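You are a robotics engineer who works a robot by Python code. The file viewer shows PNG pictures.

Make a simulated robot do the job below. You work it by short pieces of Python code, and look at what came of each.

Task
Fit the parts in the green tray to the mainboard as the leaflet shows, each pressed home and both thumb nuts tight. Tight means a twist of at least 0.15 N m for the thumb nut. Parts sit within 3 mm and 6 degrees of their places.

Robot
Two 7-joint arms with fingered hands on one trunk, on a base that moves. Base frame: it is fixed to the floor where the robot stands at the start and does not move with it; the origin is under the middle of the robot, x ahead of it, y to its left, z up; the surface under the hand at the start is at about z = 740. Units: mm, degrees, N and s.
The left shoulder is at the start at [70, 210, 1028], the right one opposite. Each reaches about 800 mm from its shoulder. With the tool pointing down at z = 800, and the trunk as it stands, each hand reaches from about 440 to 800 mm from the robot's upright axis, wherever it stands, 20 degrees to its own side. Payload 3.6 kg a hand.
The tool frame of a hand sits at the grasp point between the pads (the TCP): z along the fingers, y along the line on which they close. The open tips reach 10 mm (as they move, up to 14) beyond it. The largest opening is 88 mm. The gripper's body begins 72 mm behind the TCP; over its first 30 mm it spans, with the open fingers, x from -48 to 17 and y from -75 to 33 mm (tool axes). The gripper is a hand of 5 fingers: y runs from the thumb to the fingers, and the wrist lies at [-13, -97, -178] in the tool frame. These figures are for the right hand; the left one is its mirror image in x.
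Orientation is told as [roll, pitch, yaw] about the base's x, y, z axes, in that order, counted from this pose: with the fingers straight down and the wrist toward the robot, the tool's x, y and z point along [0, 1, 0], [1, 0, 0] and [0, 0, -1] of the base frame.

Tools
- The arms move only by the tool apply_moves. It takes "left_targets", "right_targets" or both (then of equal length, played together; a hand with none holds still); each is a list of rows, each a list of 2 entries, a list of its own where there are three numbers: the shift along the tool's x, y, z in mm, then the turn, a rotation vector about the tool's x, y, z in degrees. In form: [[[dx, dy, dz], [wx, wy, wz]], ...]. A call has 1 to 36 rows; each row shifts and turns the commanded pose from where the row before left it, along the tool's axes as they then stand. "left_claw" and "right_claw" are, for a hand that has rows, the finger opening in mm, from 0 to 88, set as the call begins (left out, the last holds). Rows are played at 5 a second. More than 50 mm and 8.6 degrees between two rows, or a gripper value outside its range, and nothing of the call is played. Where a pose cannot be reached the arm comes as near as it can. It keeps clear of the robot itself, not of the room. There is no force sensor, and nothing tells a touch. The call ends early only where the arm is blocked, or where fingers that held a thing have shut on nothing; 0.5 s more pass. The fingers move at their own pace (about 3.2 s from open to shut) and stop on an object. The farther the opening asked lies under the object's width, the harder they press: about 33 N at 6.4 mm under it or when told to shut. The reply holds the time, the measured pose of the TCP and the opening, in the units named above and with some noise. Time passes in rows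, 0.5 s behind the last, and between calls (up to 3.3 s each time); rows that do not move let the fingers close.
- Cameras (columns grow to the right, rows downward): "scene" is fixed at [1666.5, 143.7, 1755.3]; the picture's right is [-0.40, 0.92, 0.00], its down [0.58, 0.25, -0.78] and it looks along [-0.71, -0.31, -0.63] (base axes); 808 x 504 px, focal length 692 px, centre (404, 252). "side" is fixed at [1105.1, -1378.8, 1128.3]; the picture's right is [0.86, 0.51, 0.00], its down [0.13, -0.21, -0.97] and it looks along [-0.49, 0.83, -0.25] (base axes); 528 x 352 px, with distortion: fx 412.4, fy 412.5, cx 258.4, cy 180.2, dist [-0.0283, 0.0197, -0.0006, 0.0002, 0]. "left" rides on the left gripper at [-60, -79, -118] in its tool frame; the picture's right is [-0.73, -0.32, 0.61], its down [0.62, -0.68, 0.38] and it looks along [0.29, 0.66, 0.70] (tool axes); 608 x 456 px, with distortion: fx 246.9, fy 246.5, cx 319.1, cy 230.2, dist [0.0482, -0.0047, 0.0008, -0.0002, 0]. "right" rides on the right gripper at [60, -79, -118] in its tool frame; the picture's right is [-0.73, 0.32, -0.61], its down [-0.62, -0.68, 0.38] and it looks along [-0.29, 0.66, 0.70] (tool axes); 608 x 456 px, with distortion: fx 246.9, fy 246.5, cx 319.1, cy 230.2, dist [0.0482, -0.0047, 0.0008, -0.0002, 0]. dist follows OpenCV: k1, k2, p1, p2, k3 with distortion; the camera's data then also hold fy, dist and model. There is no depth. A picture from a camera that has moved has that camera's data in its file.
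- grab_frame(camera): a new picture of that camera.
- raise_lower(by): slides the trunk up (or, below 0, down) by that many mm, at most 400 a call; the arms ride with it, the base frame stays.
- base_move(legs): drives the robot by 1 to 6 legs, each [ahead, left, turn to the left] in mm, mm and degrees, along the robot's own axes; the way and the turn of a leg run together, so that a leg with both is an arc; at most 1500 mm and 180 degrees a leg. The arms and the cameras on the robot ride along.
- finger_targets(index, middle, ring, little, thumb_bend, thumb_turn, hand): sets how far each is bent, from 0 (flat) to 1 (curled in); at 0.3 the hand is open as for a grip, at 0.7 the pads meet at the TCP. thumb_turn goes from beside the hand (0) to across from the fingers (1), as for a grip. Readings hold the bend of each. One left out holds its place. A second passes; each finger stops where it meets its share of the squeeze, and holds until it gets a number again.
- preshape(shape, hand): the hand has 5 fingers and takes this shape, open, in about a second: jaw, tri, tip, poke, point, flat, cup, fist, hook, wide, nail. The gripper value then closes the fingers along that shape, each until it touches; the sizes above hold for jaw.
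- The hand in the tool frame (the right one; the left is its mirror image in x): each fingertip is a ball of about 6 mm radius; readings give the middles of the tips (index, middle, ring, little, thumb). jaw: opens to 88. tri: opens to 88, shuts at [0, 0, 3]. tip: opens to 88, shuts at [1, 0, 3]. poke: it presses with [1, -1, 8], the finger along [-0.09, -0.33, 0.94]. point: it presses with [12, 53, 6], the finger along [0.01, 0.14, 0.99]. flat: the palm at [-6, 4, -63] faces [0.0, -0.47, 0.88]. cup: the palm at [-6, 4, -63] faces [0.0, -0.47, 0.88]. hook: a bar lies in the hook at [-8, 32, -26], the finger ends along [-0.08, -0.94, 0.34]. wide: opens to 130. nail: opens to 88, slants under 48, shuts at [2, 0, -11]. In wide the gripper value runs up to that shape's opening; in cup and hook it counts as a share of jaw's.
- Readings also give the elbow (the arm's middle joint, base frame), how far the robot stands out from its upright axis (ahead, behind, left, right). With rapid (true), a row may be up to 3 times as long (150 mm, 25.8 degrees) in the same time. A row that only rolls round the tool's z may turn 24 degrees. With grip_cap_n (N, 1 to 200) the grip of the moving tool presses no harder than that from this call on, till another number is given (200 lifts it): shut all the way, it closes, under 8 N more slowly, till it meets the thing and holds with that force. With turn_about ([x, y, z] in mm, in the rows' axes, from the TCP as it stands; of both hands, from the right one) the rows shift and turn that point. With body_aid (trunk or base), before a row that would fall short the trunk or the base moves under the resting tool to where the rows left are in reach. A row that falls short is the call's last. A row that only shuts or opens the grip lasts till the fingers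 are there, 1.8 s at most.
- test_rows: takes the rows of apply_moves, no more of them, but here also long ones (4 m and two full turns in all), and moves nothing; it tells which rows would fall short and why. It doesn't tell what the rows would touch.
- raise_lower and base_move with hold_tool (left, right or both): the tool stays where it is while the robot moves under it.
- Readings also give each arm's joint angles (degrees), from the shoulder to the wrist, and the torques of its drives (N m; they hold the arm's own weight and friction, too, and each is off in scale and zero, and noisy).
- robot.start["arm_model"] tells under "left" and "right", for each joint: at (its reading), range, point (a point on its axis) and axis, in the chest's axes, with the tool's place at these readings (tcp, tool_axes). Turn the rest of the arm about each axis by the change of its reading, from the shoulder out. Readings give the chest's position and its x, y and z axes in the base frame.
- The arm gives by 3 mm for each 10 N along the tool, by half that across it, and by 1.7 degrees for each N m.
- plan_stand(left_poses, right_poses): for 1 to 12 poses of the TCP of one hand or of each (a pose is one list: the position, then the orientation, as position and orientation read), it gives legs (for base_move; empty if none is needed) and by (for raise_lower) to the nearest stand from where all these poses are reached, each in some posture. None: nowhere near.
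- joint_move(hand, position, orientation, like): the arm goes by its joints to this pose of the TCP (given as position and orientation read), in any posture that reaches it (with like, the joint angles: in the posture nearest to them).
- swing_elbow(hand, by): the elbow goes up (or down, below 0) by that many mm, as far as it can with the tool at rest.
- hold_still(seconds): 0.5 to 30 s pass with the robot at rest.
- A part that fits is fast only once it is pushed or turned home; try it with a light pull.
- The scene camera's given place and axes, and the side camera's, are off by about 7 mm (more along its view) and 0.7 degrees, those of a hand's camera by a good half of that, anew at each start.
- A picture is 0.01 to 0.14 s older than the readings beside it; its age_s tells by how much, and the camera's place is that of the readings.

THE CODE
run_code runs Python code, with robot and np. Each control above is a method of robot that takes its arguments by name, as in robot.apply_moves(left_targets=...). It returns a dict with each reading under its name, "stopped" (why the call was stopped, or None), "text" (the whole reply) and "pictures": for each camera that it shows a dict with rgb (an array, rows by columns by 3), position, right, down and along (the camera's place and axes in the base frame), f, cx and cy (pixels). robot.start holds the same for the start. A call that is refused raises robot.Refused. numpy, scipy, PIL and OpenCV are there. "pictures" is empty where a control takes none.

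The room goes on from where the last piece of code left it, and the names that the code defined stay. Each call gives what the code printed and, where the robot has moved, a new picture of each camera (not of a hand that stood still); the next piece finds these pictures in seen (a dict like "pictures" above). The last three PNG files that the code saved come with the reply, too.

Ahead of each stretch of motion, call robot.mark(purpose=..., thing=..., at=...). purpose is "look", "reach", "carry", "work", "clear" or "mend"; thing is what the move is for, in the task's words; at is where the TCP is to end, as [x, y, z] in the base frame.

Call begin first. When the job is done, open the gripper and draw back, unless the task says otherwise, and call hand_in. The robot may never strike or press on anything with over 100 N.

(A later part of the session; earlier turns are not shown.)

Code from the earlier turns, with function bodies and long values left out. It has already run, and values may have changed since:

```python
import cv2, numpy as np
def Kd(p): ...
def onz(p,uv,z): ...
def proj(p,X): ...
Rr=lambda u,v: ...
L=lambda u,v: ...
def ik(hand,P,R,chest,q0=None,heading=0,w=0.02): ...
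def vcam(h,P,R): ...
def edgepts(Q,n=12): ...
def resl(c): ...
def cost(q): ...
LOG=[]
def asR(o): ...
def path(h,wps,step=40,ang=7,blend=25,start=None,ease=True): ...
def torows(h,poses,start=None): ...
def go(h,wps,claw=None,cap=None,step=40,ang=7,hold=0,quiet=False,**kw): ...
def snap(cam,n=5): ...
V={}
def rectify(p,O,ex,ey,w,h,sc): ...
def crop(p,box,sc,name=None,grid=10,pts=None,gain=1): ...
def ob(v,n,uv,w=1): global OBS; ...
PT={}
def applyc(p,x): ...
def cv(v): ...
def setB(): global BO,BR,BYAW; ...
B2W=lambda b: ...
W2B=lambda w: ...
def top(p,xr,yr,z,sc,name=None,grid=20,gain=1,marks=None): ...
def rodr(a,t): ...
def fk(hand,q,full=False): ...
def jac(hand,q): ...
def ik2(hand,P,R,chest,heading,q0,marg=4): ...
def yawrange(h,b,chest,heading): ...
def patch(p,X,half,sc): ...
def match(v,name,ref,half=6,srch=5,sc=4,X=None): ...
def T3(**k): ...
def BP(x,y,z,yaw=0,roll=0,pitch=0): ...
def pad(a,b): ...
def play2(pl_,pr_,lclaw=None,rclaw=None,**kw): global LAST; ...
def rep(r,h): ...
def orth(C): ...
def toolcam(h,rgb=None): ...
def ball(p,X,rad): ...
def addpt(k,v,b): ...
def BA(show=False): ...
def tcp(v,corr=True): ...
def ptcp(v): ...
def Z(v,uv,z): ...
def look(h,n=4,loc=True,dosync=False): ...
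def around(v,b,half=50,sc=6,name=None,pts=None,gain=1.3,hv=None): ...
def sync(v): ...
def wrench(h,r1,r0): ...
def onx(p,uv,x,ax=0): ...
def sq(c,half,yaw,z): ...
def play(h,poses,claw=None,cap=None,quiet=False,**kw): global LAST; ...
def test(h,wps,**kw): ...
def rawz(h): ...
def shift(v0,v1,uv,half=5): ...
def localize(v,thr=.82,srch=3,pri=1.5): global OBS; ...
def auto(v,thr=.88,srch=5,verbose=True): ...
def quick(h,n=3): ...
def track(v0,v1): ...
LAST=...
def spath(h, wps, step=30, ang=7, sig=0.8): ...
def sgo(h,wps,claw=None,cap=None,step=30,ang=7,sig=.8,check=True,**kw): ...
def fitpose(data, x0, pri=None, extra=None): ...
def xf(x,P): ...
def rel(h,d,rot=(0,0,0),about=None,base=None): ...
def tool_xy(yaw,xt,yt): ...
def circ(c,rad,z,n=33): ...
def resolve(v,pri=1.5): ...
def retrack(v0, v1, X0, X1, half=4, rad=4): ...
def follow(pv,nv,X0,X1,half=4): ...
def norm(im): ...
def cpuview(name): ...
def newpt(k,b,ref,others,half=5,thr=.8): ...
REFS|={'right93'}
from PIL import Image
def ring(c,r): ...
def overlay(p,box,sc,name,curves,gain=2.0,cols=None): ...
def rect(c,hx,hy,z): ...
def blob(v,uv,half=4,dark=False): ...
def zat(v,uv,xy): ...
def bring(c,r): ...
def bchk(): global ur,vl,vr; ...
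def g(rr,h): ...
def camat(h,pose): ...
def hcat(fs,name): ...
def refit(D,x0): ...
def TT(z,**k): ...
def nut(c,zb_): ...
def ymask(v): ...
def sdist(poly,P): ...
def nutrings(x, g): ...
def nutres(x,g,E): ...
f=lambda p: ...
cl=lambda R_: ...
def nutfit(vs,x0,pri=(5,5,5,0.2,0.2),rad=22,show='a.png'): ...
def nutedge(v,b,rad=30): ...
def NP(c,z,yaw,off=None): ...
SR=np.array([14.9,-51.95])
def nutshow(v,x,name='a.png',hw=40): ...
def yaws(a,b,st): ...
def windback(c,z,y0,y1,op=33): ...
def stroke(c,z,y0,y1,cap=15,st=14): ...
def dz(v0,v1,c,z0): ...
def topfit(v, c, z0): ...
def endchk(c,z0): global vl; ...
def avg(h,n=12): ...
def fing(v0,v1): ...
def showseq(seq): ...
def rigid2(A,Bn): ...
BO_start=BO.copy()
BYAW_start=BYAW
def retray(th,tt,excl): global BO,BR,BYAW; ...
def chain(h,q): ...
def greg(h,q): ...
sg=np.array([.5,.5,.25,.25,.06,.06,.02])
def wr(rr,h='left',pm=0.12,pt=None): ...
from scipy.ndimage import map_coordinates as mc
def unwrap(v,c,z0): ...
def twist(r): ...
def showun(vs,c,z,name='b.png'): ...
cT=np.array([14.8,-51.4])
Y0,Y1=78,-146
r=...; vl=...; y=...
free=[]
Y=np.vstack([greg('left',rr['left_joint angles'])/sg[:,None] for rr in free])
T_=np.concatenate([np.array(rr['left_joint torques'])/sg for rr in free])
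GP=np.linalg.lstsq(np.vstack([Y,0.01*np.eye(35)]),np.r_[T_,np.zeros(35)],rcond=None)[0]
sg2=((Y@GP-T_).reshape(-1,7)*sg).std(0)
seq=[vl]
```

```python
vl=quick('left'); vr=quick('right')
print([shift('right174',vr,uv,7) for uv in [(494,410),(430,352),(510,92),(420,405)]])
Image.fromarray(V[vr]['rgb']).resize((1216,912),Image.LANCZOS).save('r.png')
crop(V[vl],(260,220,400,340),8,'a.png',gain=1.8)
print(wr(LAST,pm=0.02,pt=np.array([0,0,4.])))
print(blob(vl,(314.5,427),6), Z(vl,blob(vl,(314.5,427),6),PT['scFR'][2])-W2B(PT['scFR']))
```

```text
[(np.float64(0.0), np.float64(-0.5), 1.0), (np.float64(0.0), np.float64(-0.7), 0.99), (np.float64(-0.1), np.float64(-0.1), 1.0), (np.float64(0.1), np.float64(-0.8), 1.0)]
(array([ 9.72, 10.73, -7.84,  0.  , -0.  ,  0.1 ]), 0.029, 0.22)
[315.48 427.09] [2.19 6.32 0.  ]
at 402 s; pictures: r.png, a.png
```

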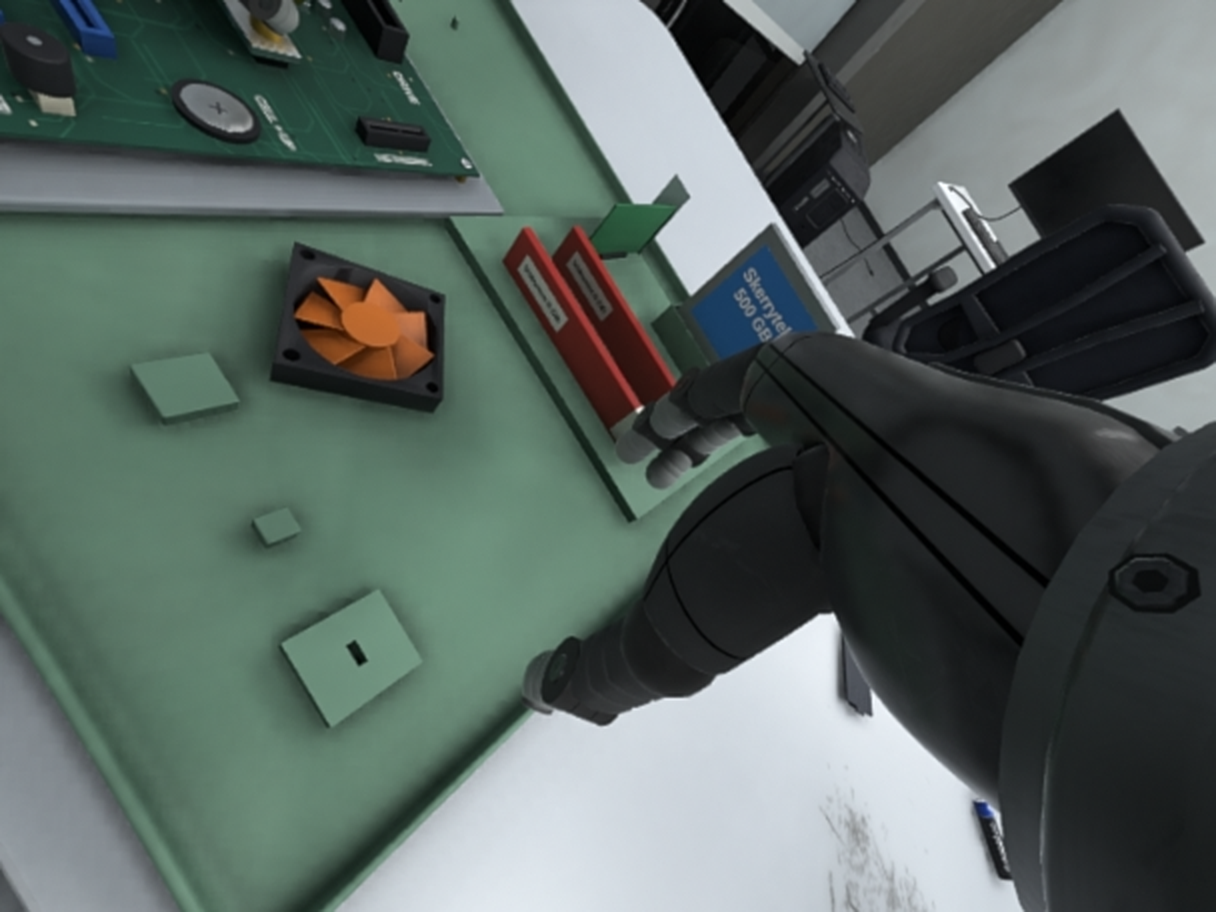

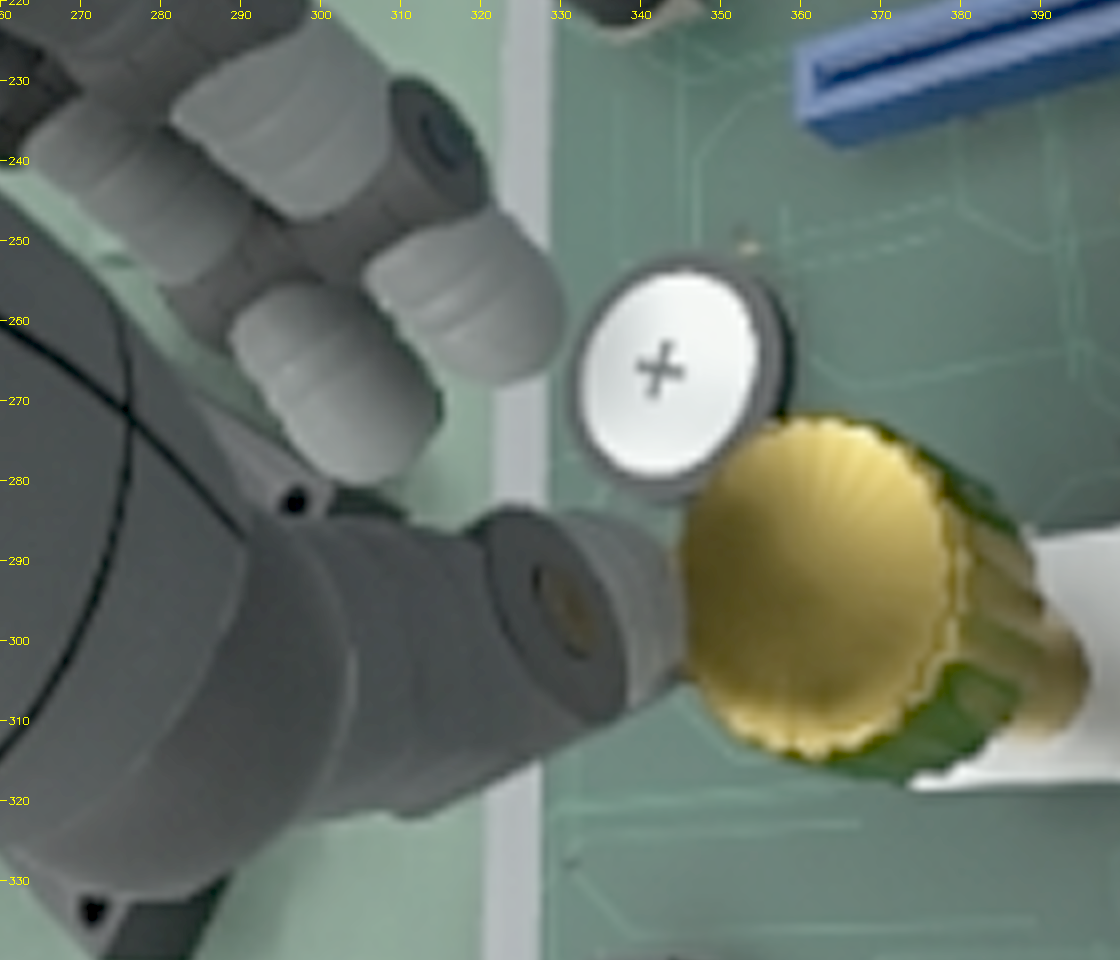

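```python
va=quick('right',1); vl=quick('left'); vr=quick('right')
print([shift(va,vr,uv,7) for uv in [(185,162),(178,326),(108,55)]])
c_old=cv('right174')
def traymove(v,guess):
    obs=[(n,blob(v,uv,3,n.startswith('fan'))) for n,uv in guess]
    A=np.array([W2B(PT[n]) for n,_ in obs]); Bn=np.array([W2B(onz(c_old,uv,PT[n][2])) for n,uv in obs])
    print((Bn-A).round(1)); return rigid2(A,Bn)
th,tt=traymove(vr,[('fan0',(217.5,149)),('fan1',(215.7,193.5)),('fan2',(145.5,177)),('fan3',(153.5,127.5)),('scFR',(233,81.5))]); print(np.degrees(th),tt)
Image.fromarray(V[vr]['rgb']).resize((1216,912),Image.LANCZOS).save('r.png')
Image.fromarray(V[vl]['rgb']).resize((1216,912),Image.LANCZOS).save('l.png')
s=robot.grab_frame(camera='scene')['pictures']['scene']
Image.fromarray(s['rgb'][200:470,310:700]).resize((1560,1080),Image.LANCZOS).save('s.png')
```

```text
[(np.float64(0.0), np.float64(0.0), 0.92), (np.float64(0.0), np.float64(0.0), 1.0), (np.float64(0.0), np.float64(0.0), 1.0)]
[[ 6.5 17.3  0. ]
 [ 6.4 17.7  0. ]
 [ 6.5 17.6  0. ]
 [ 6.6 17.5  0. ]
 [ 6.5 19.1  0. ]]
0.34566416580925324 [ 5.52 17.77]
at 402 s; pictures: r.png, l.png, s.png
```

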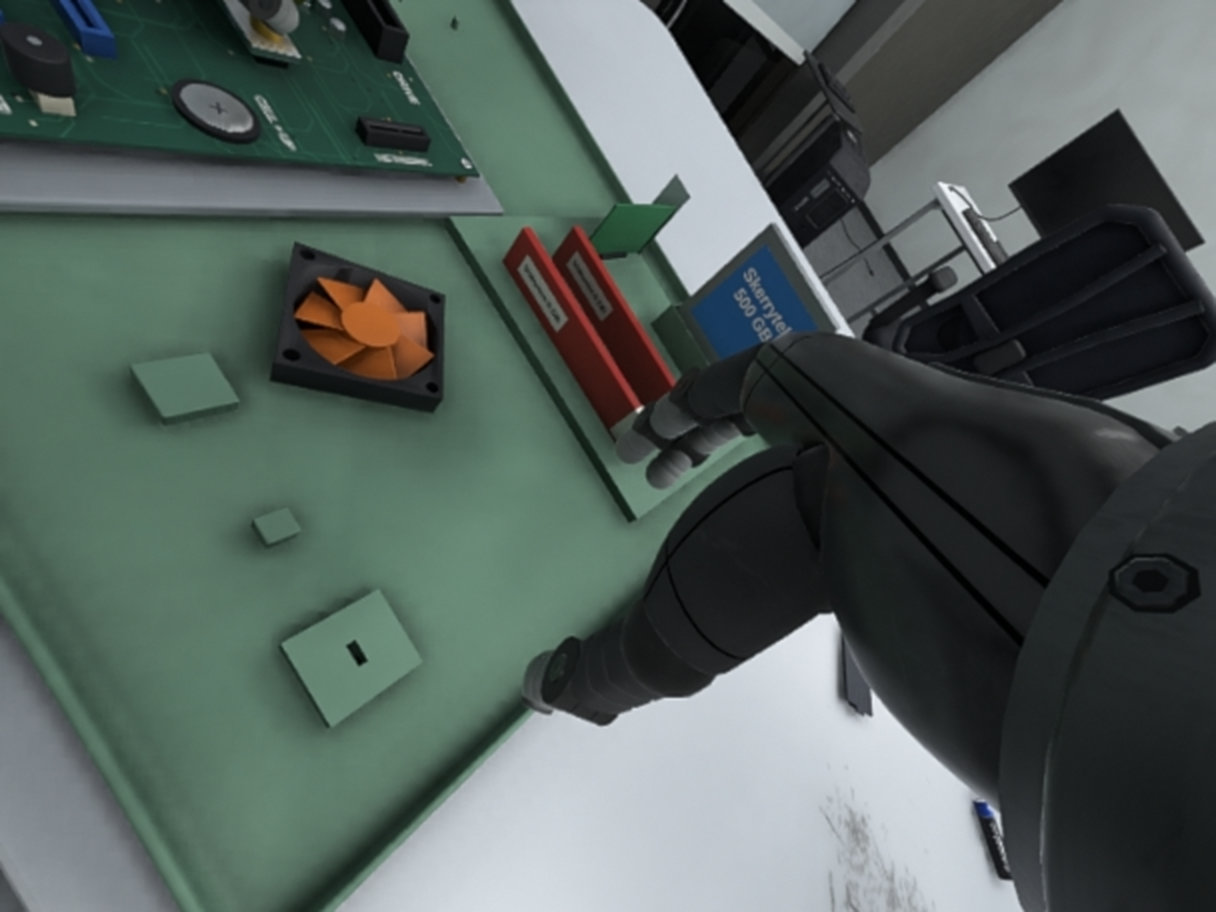

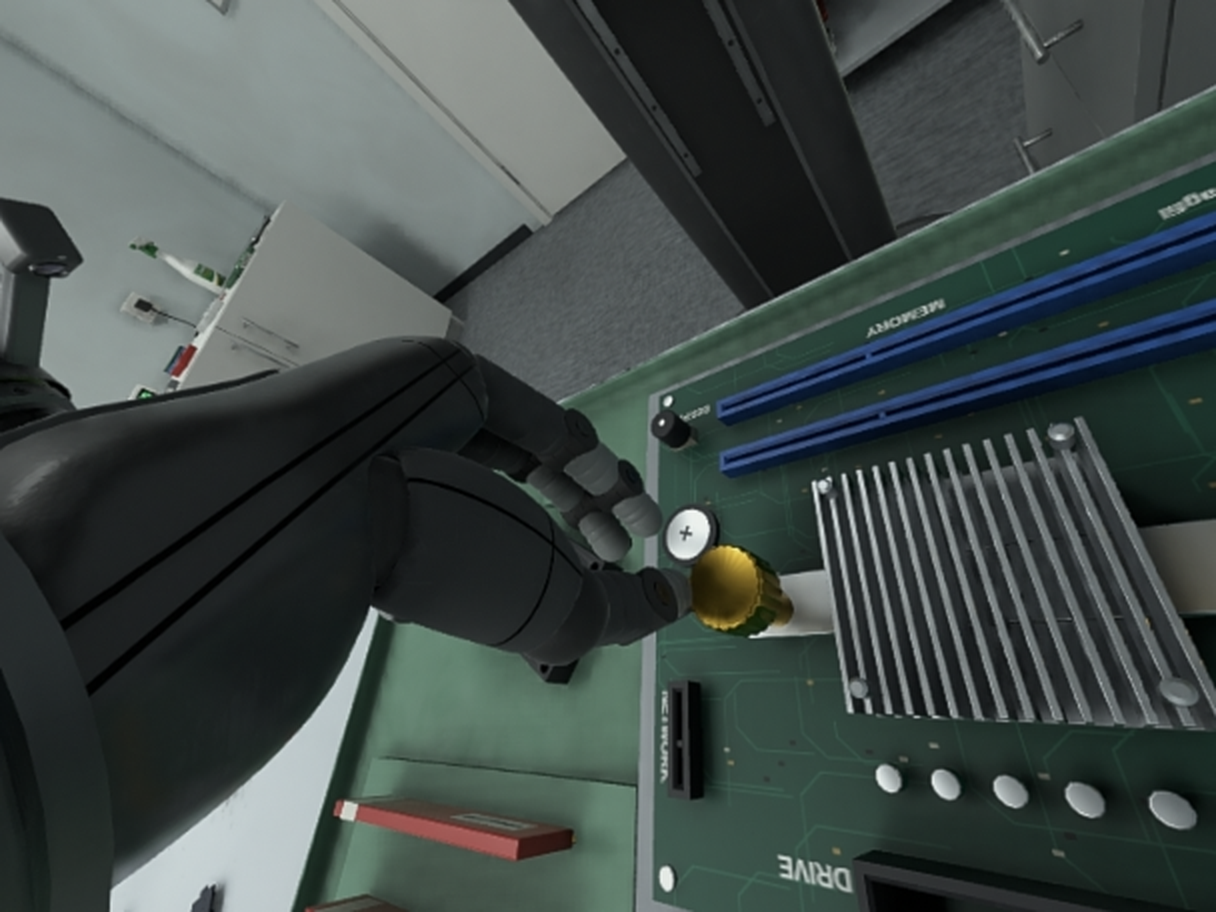

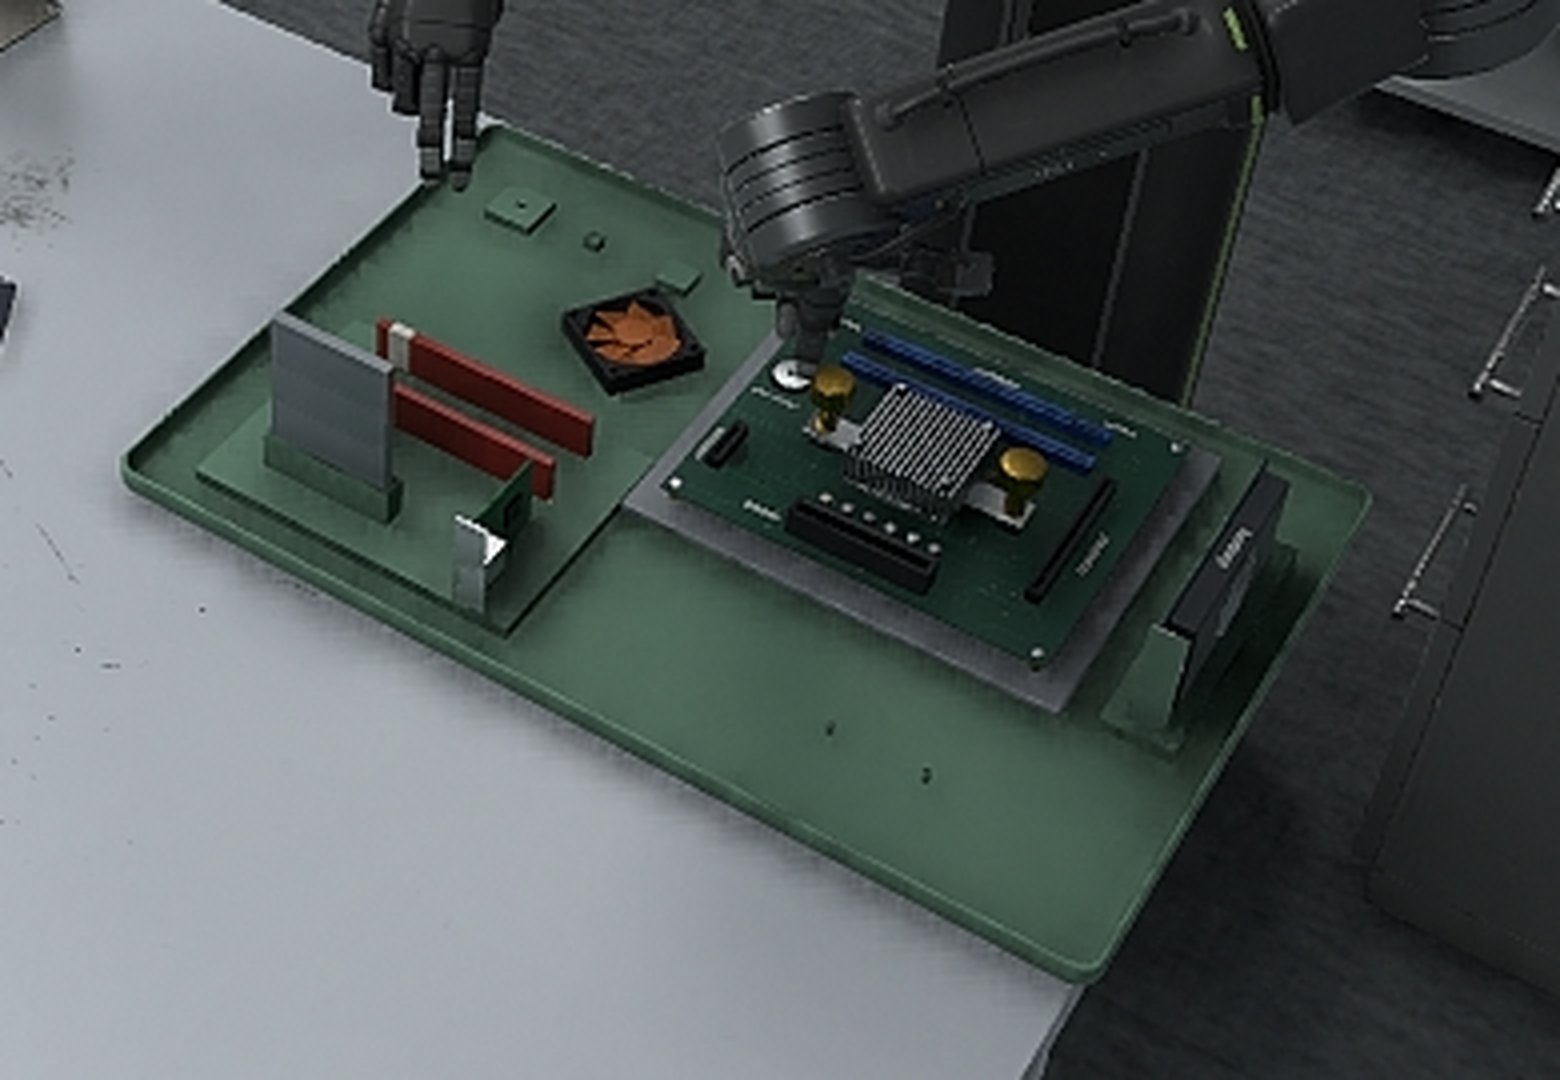

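```python
retray(np.radians(0.05),(6.3,17.9),[va,vl,vr,'left201','right202'])
localize(vl,srch=7); ptcp(vl); localize(vr,srch=7); ptcp(vr)
print(topfit(vl,SR,773), W2B(BO_start), BYAW-BYAW_start)
showun(['left197','left198','left199','left200',vl],SR,773)
top('left150',(-90,140),(110,240),753,5,'a.png',grid=10,gain=1.6)
top('right136',(-20,250),(110,240),753,5,'c.png',grid=10,gain=1.6)
top('left123',(0,250),(110,240),753,5,'d.png',grid=10,gain=1.6)
hcat(['a.png','c.png','d.png'],'e.png')
showun(['left197','left198','left199','left200',vl],SR,773)
```

```text
left204 n 15 rms 0.29 corr [-0.89  1.26  1.09 -0.04 -0.19  0.04]
left204 raw [  3.45 -76.28 812.79] [   0.64   -0.51 -154.8 ] minus cmd [2.7  1.83 2.59]
left204 vis [  4.18 -78.38 812.41] [   0.82   -0.59 -154.73] minus cmd [ 3.43 -0.27  2.21]
right205 n 10 rms 0.36 corr [-1.77  1.04  1.76 -0.04  0.02 -0.02]
right205 raw [ -18.83 -302.9   832.43] [ 0.44 -0.28 24.91] minus cmd [ 1.03 -0.64  2.43]
right205 vis [ -19.   -302.96  829.74] [ 0.4  -0.26 24.89] minus cmd [ 0.86 -0.7  -0.26]
772.47 [ -4.17 -40.3    0.  ] 0.15000000000000036
at 402 s; pictures: d.png, e.png, b.png
```

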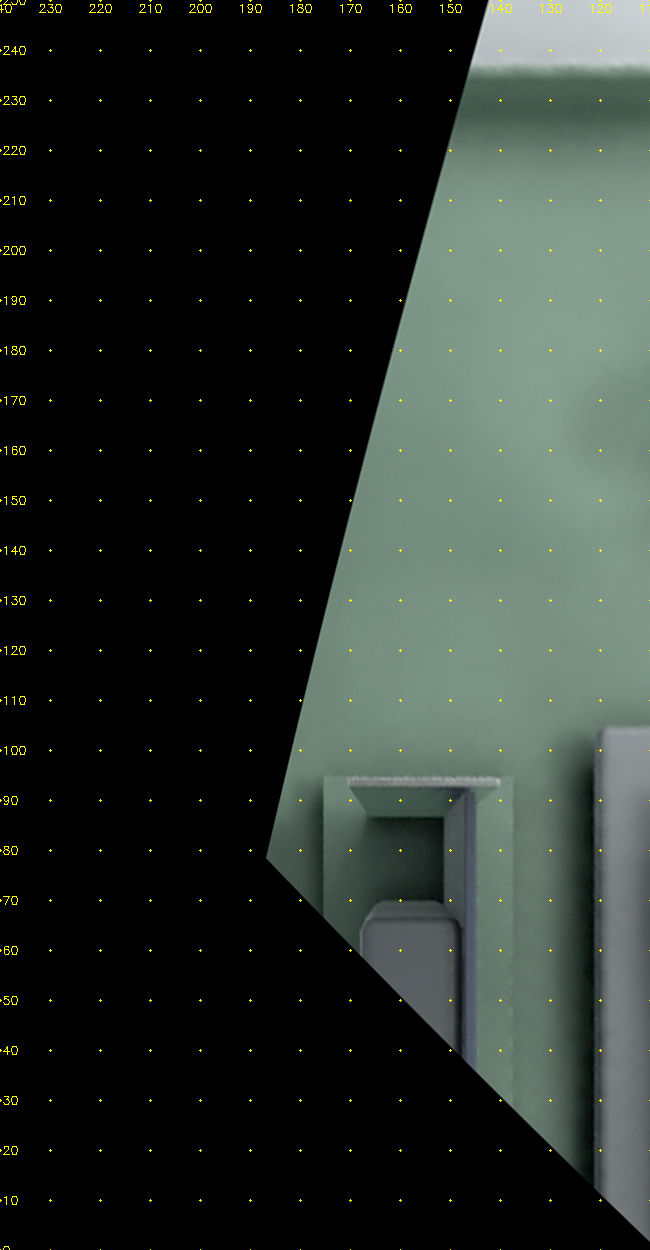

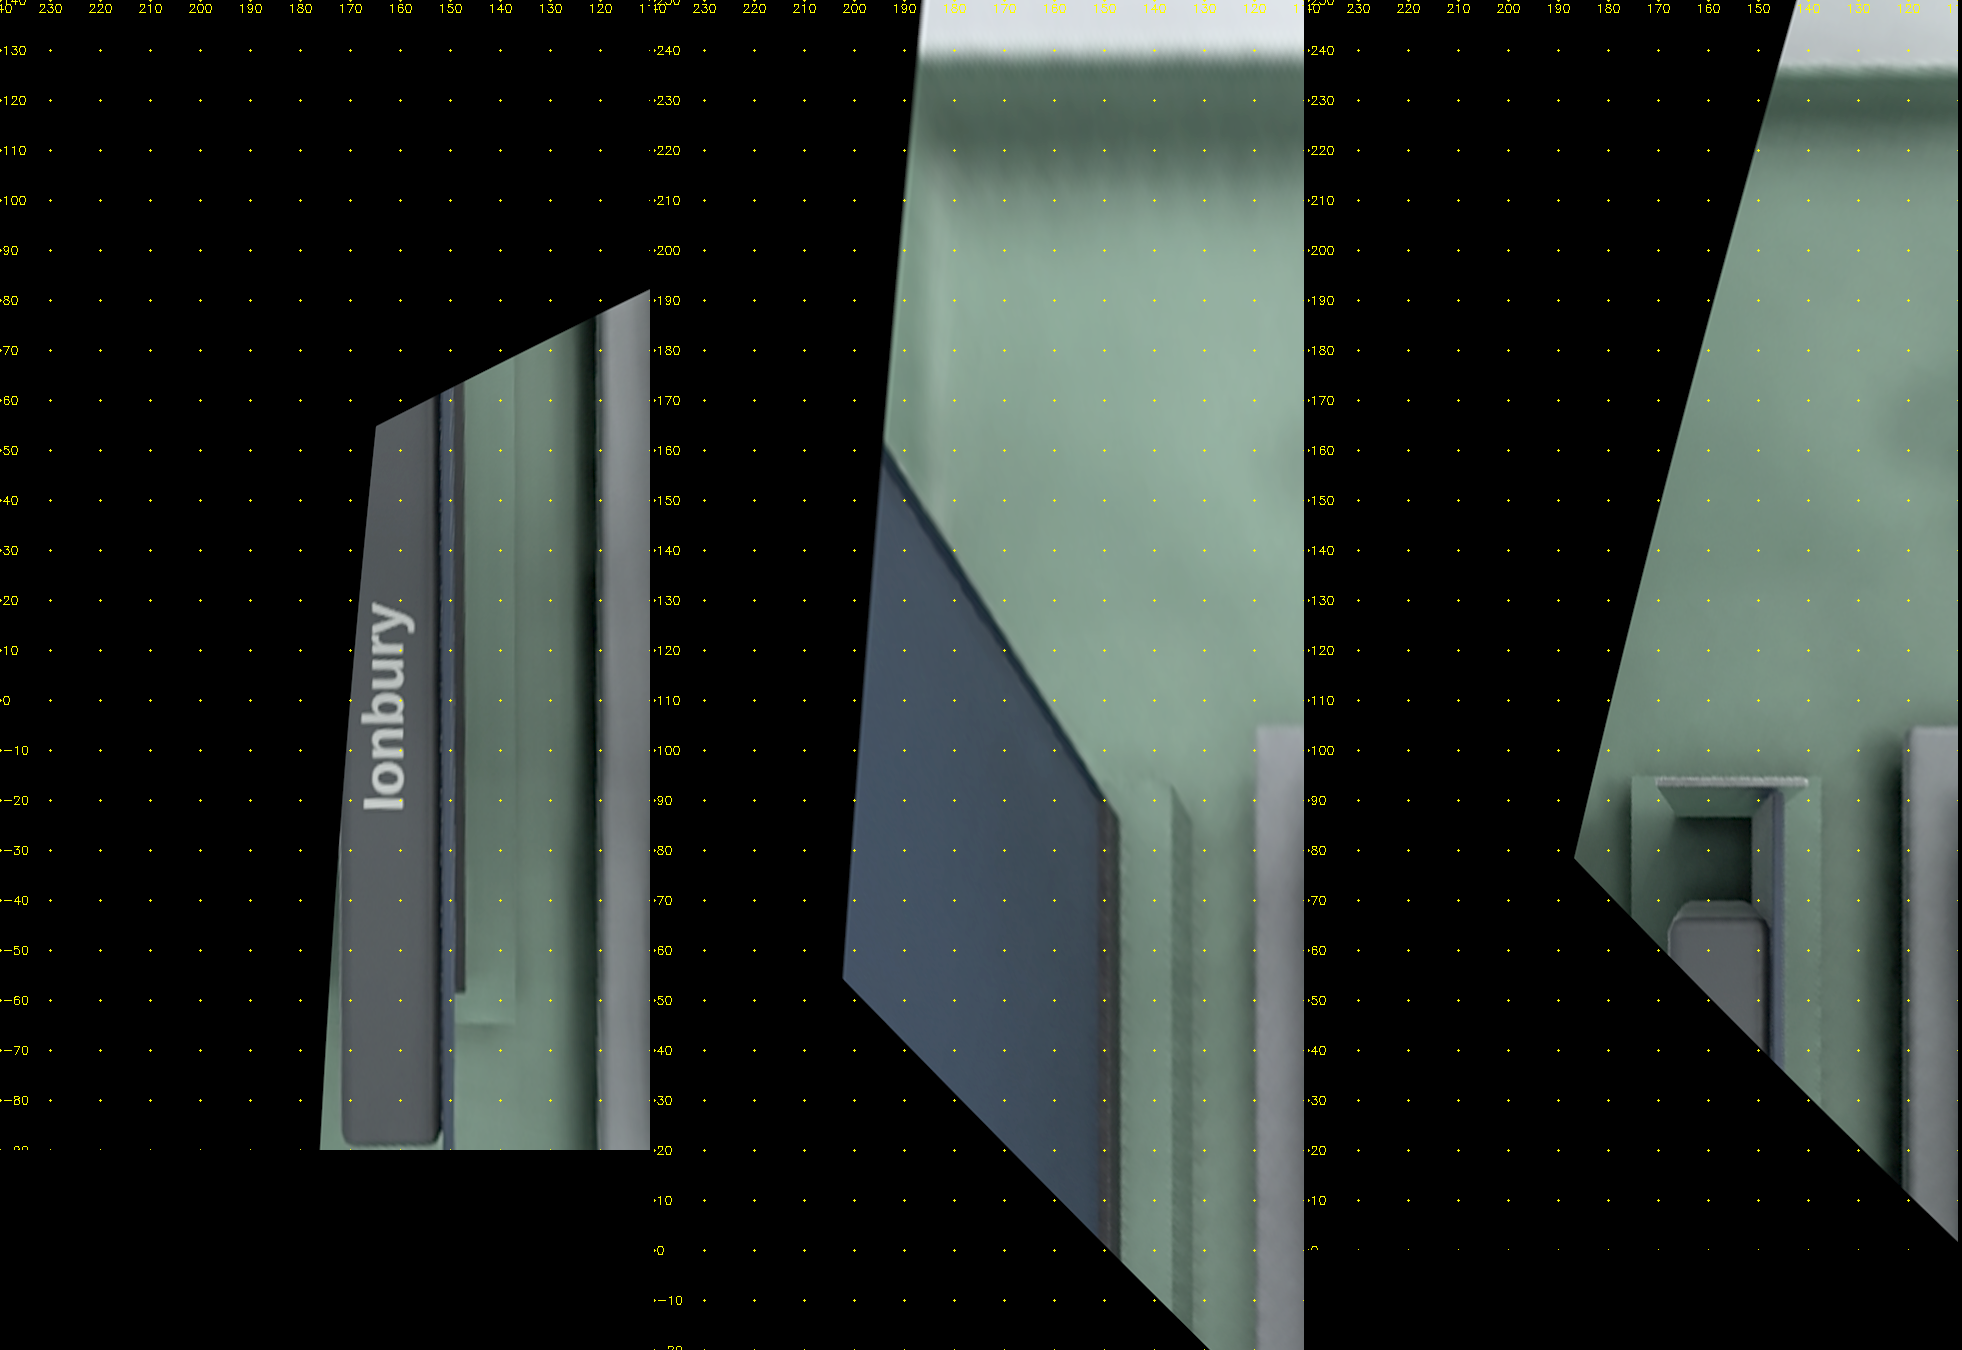

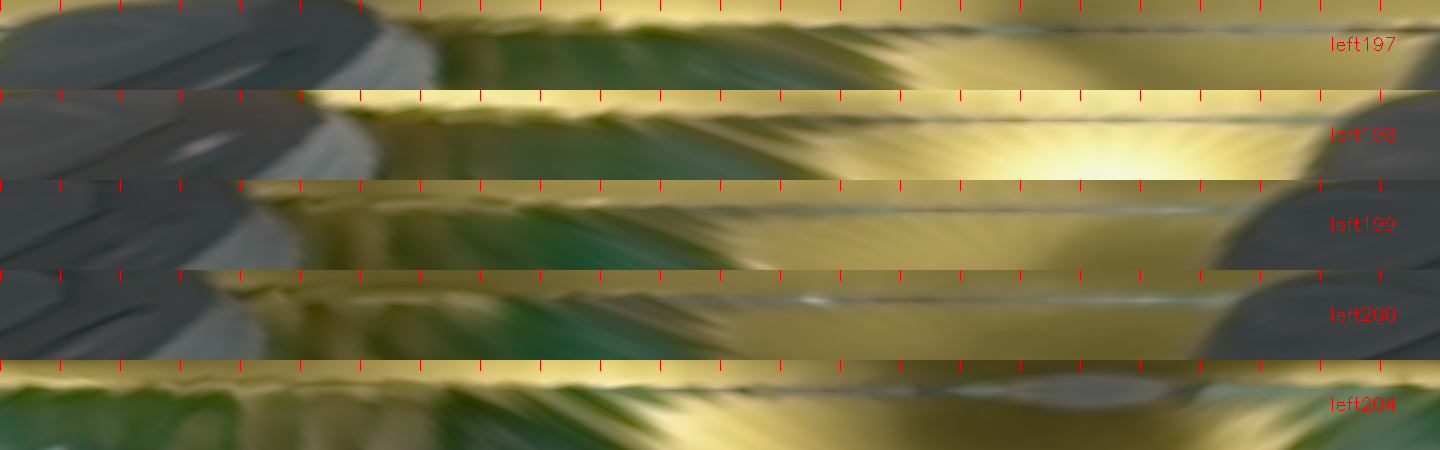

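```python
sync(vl); REFS.add(vl)
robot.mark(purpose='mend',thing='green tray',at=B2W(np.array([22,168,754])).tolist())
r=play('left',[rel('left',(-1.5,-3.5,1)),rel('left',(-2,-5,9),(0,0,2)),rel('left',(-1,-2,20),(0,0,7))],quiet=True)
r=sgo('left',[BP(10,-30,848,-120),BP(26,190,850,-12),BP(27,215,835,0),BP(27,215,780,0)],step=30,ang=7.5)
vl=look('left')
top(vl,(-60,130),(130,260),753,6,'a.png',grid=10,gain=1.6)
```

```text
left t 409.4 stop None B [ 25.71 219.65 774.5 ] ori [0.5  0.   0.38] gap 6.8 | cmd [ 27. 215. 780.] [0. 0. 0.]
   q [94.5, 75.0, -121.4, 112.3, 43.4, -41.0, 63.2] tau [8.54, -0.51, 6.39, -0.15, -0.28, 0.26, -0.05] chest [121.2, 3.8, 1087.6] 
   tips [[-6.8, 10.1, 4.3], [7.1, 9.9, 4.5], [21.0, -5.3, -46.9], [30.2, -7.6, -52.0], [0.1, -11.5, 3.4]]
left206 n 4 rms 0.34 corr [ 0.17 -0.   -0.66  0.18  0.04  0.03]
left206 raw [ 26.01 219.95 772.79] [ 0.48 -0.06  0.33] minus cmd [-0.99  4.95 -7.21]
left206 vis [ 25.88 219.29 773.21] [ 0.41 -0.16  0.18] minus cmd [-1.12  4.29 -6.79]
at 409 s; pictures: scene, left, side, a.png
```

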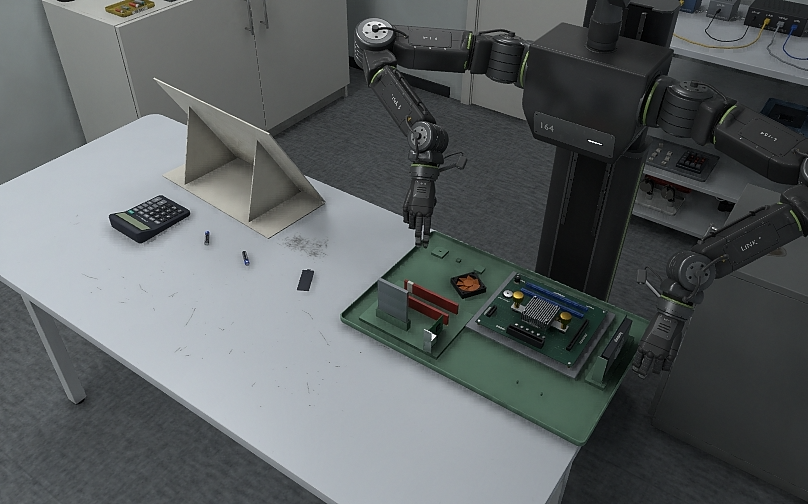

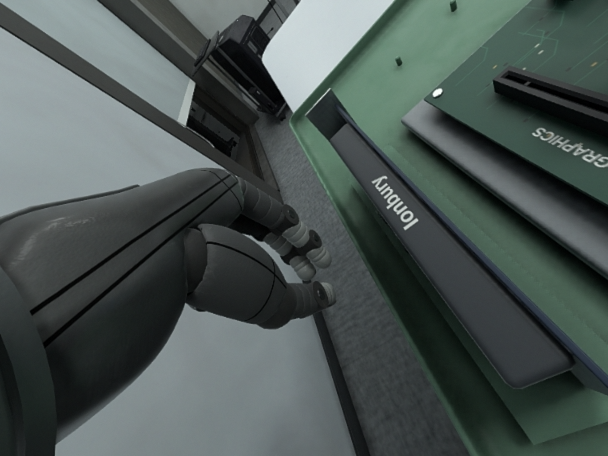

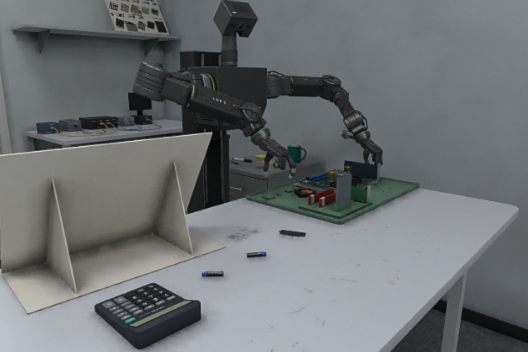

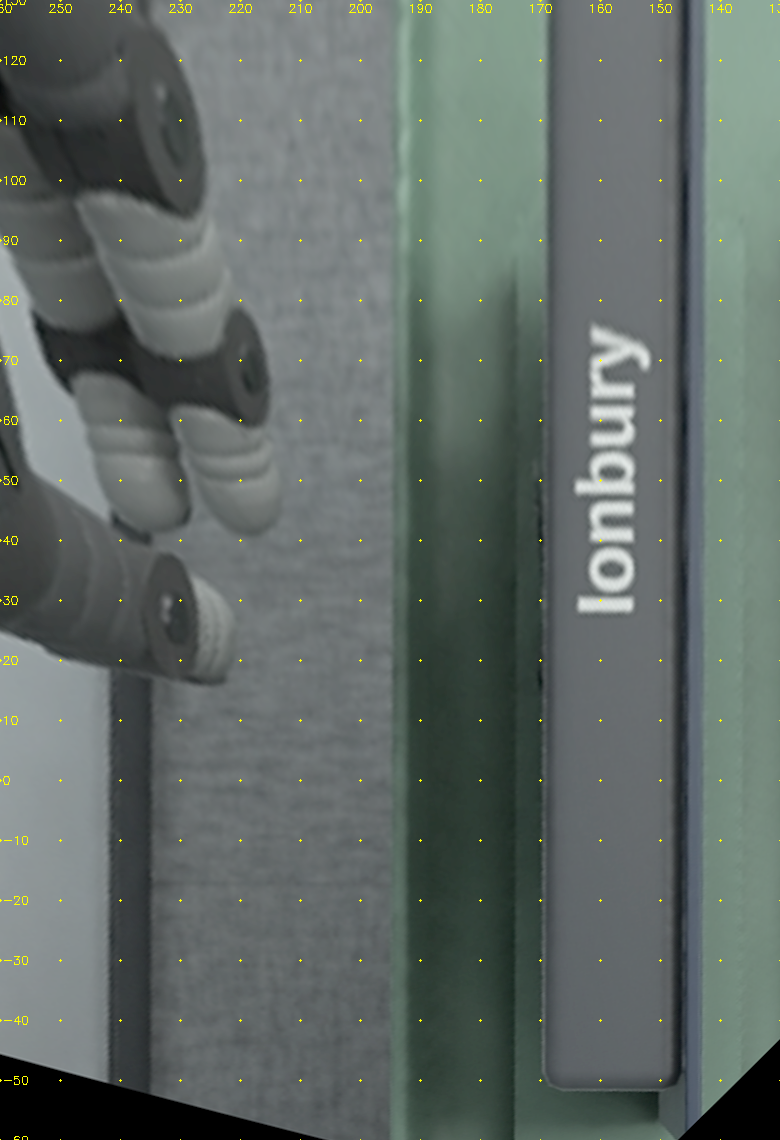

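```python
sync(vl); vrp=vr; REFS.add(vr)
r=play('left',[BP(24,218,767,0),BP(22,216,759,0),BP(21,213,755.2,0),BP(21,209,754.8,0),BP(20.6,205,754.8,0),BP(20.2,200,754.8,0),BP(19.7,195,754.8,0),BP(19.2,190,754.8,0),BP(19,186,754.8,0)])
print(wr(r,pm=0.1))
vl=quick('left'); vr=quick('right')
def findtray(vref,v,guess=(0,0)):
    # planar match of the fan's top face between two pictures of a resting right camera
    c=cv(vref); best=None
    g=V[v]['rgb'].astype(float).mean(2)
    from scipy.ndimage import gaussian_filter as gf
    dg=gf(g,1.2)-gf(g,3)
    names=['fan0','fan1','fan2','fan3']
    A=np.array([W2B(PT[n]) for n in names]+[(-69.9,-290.1,750.2)])
    for dx in np.arange(guess[0]-12,guess[0]+12,0.7):
        for dy in np.arange(guess[1]-15,guess[1]+15,0.7):
            uv=proj(c,(A+[dx,dy,0])@BR.T+BO); s=mc(dg,[uv[:,1],uv[:,0]],order=1)[:4].sum()
            if best is None or s<best[0]: best=(s,uv)
    Bn=np.array([W2B(onz(c,blob(v,u,3 if i<4 else 6,True),a[2])) for i,(u,a) in enumerate(zip(best[1],A))])
    print((Bn-A).round(1)); return rigid2(A,Bn)
th,tt=findtray(vrp,vr,(-2,-18)); print(np.degrees(th),tt)
Image.fromarray(V[vl]['rgb']).resize((1216,912),Image.LANCZOS).save('l.png')
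```

```text
left t 411.7 stop None B [ 18.82 192.28 756.4 ] ori [0.   0.3  0.98] gap 7.5 | cmd [ 19.  186.  754.8] [0. 0. 0.]
   q [89.9, 71.8, -119.7, 114.5, 36.6, -43.7, 72.2] tau [7.65, -6.13, 6.98, 6.64, 0.53, 3.07, 0.28] chest [121.8, 6.0, 1088.3] 
   tips [[-6.6, 9.4, 3.3], [7.1, 9.9, 4.5], [21.0, -5.3, -46.9], [30.2, -7.6, -52.0], [0.1, -11.5, 3.4]]
(array([15.04,  0.11, -2.12,  0.07, -0.04, -0.19]), 0.056, 0.26)
[[ -2.2 -17.4  -0. ]
 [ -2.1 -17.1  -0. ]
 [ -2.2 -17.1  -0. ]
 [ -2.  -17.4  -0. ]
 [ -2.1 -16.5  -0. ]]
-0.15401674402414767 [ -1.57 -17.14]
at 412 s; pictures: scene, left, side, l.png
```

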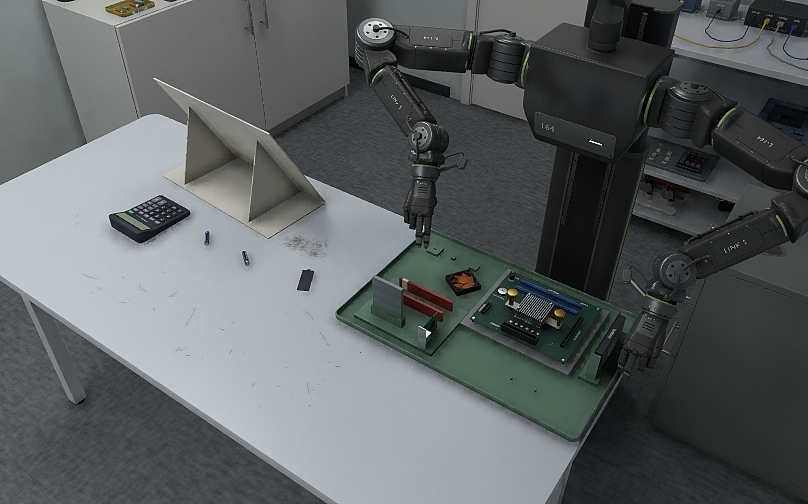

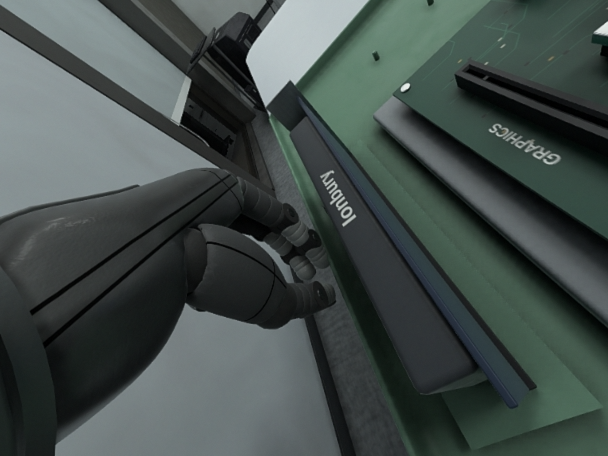

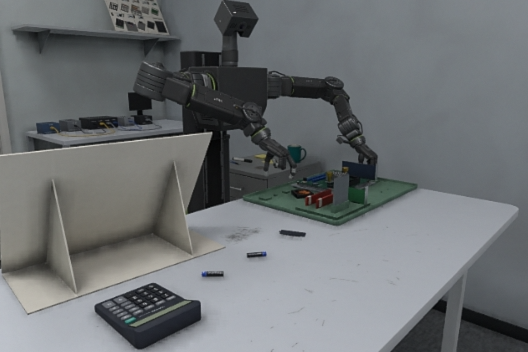

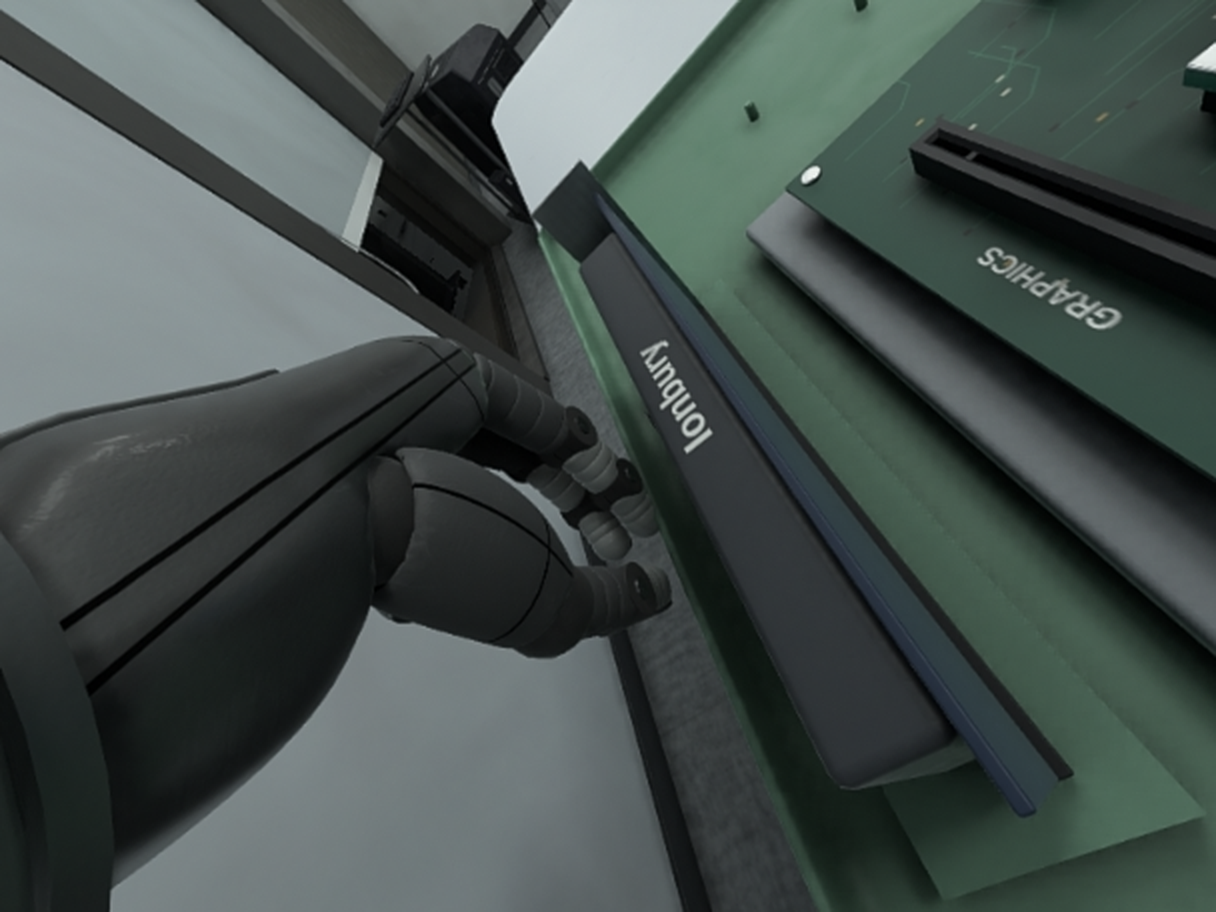

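```python
r=play('left',[BP(19-2.4*f,186-23*f,754.8,0) for f in (0.12,0.33,0.56,0.78,0.93,1)])
robot.mark(purpose='clear',thing='green tray',at=B2W(np.array([8,117,832])).tolist())
r=play('left',[BP(16.6,170,755.5,0),BP(16.6,176,762,0)],quiet=True)
r=sgo('left',[BP(16,178,815,-4),BP(14,160,838,-40),BP(8,117,832,-90)],claw=40,step=25,ang=7.5)
vl=quick('left'); vr=quick('right')
th,tt=findtray(vrp,vr,(-4,-40)); print(np.degrees(th),tt)
retray(th,tt,[vl,vr,'left207','right208'])
localize(vl,srch=7); ptcp(vl); localize(vr,srch=7); ptcp(vr)
print(W2B(BO_start), BYAW-BYAW_start)
Image.fromarray(V[vl]['rgb']).resize((1216,912),Image.LANCZOS).save('l.png')
```

```text
left t 413.5 stop None B [ 15.43 167.71 758.  ] ori [0.   0.3  0.98] gap 7.6 | cmd [ 16.6 163.  754.8] [0. 0. 0.]
   q [88.5, 69.4, -118.4, 116.7, 34.5, -47.2, 76.2] tau [8.82, -5.64, 7.84, 6.34, 0.24, 2.97, 0.31] chest [121.9, 5.8, 1088.3] 
   tips [[-6.8, 9.9, 2.4], [7.1, 9.9, 4.5], [21.0, -5.3, -46.9], [30.2, -7.6, -52.0], [0.1, -11.5, 3.4]]
left t 418.2 stop None B [  8.9 117.4 835.9] ori [ -0.4    0.   -89.72] gap 38.2 | cmd [  8. 117. 832.] [  0.   0. -90.]
   q [94.3, 62.6, -109.1, 95.6, 127.0, -58.0, -71.6] tau [10.56, -0.01, 6.81, -0.4, 0.29, 0.11, 0.01] chest [121.2, 3.8, 1088.8] 
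   tips [[-7.0, 26.3, 4.5], [6.7, 25.5, 4.1], [21.0, -5.3, -46.9], [30.2, -7.6, -52.0], [0.4, -26.6, 3.0]]
[[ -3.6 -38.9  -0. ]
 [ -3.5 -38.7  -0. ]
 [ -3.4 -38.9  -0. ]
 [ -3.3 -39.   -0. ]
 [ -3.3 -38.4  -0. ]]
-0.047986454586517756 [ -3.25 -38.79]
left209 n 12 rms 0.31 corr [-1.01 -1.38  1.21  0.1   0.07  0.15]
left209 raw [ 12.81 155.46 834.49] [ -0.4   -0.08 -89.58] minus cmd [ 1.7  -0.34  2.49]
left209 vis [ 12.83 153.23 834.8 ] [ -0.38  -0.07 -89.77] minus cmd [ 1.71 -2.57  2.8 ]
right210 n 15 rms 0.52 corr [ 0.26  3.31  1.41 -0.08  0.01  0.29]
right210 raw [ -16.07 -262.04  831.66] [ 0.29 -0.19 25.04] minus cmd [0.32 1.44 1.66]
right210 vis [ -16.23 -265.08  829.44] [ 0.44 -0.22 24.79] minus cmd [ 0.16 -1.6  -0.56]
[-0.93 -1.51  0.  ] 0.10201354541348273
at 418 s; pictures: scene, left, side, l.png
```

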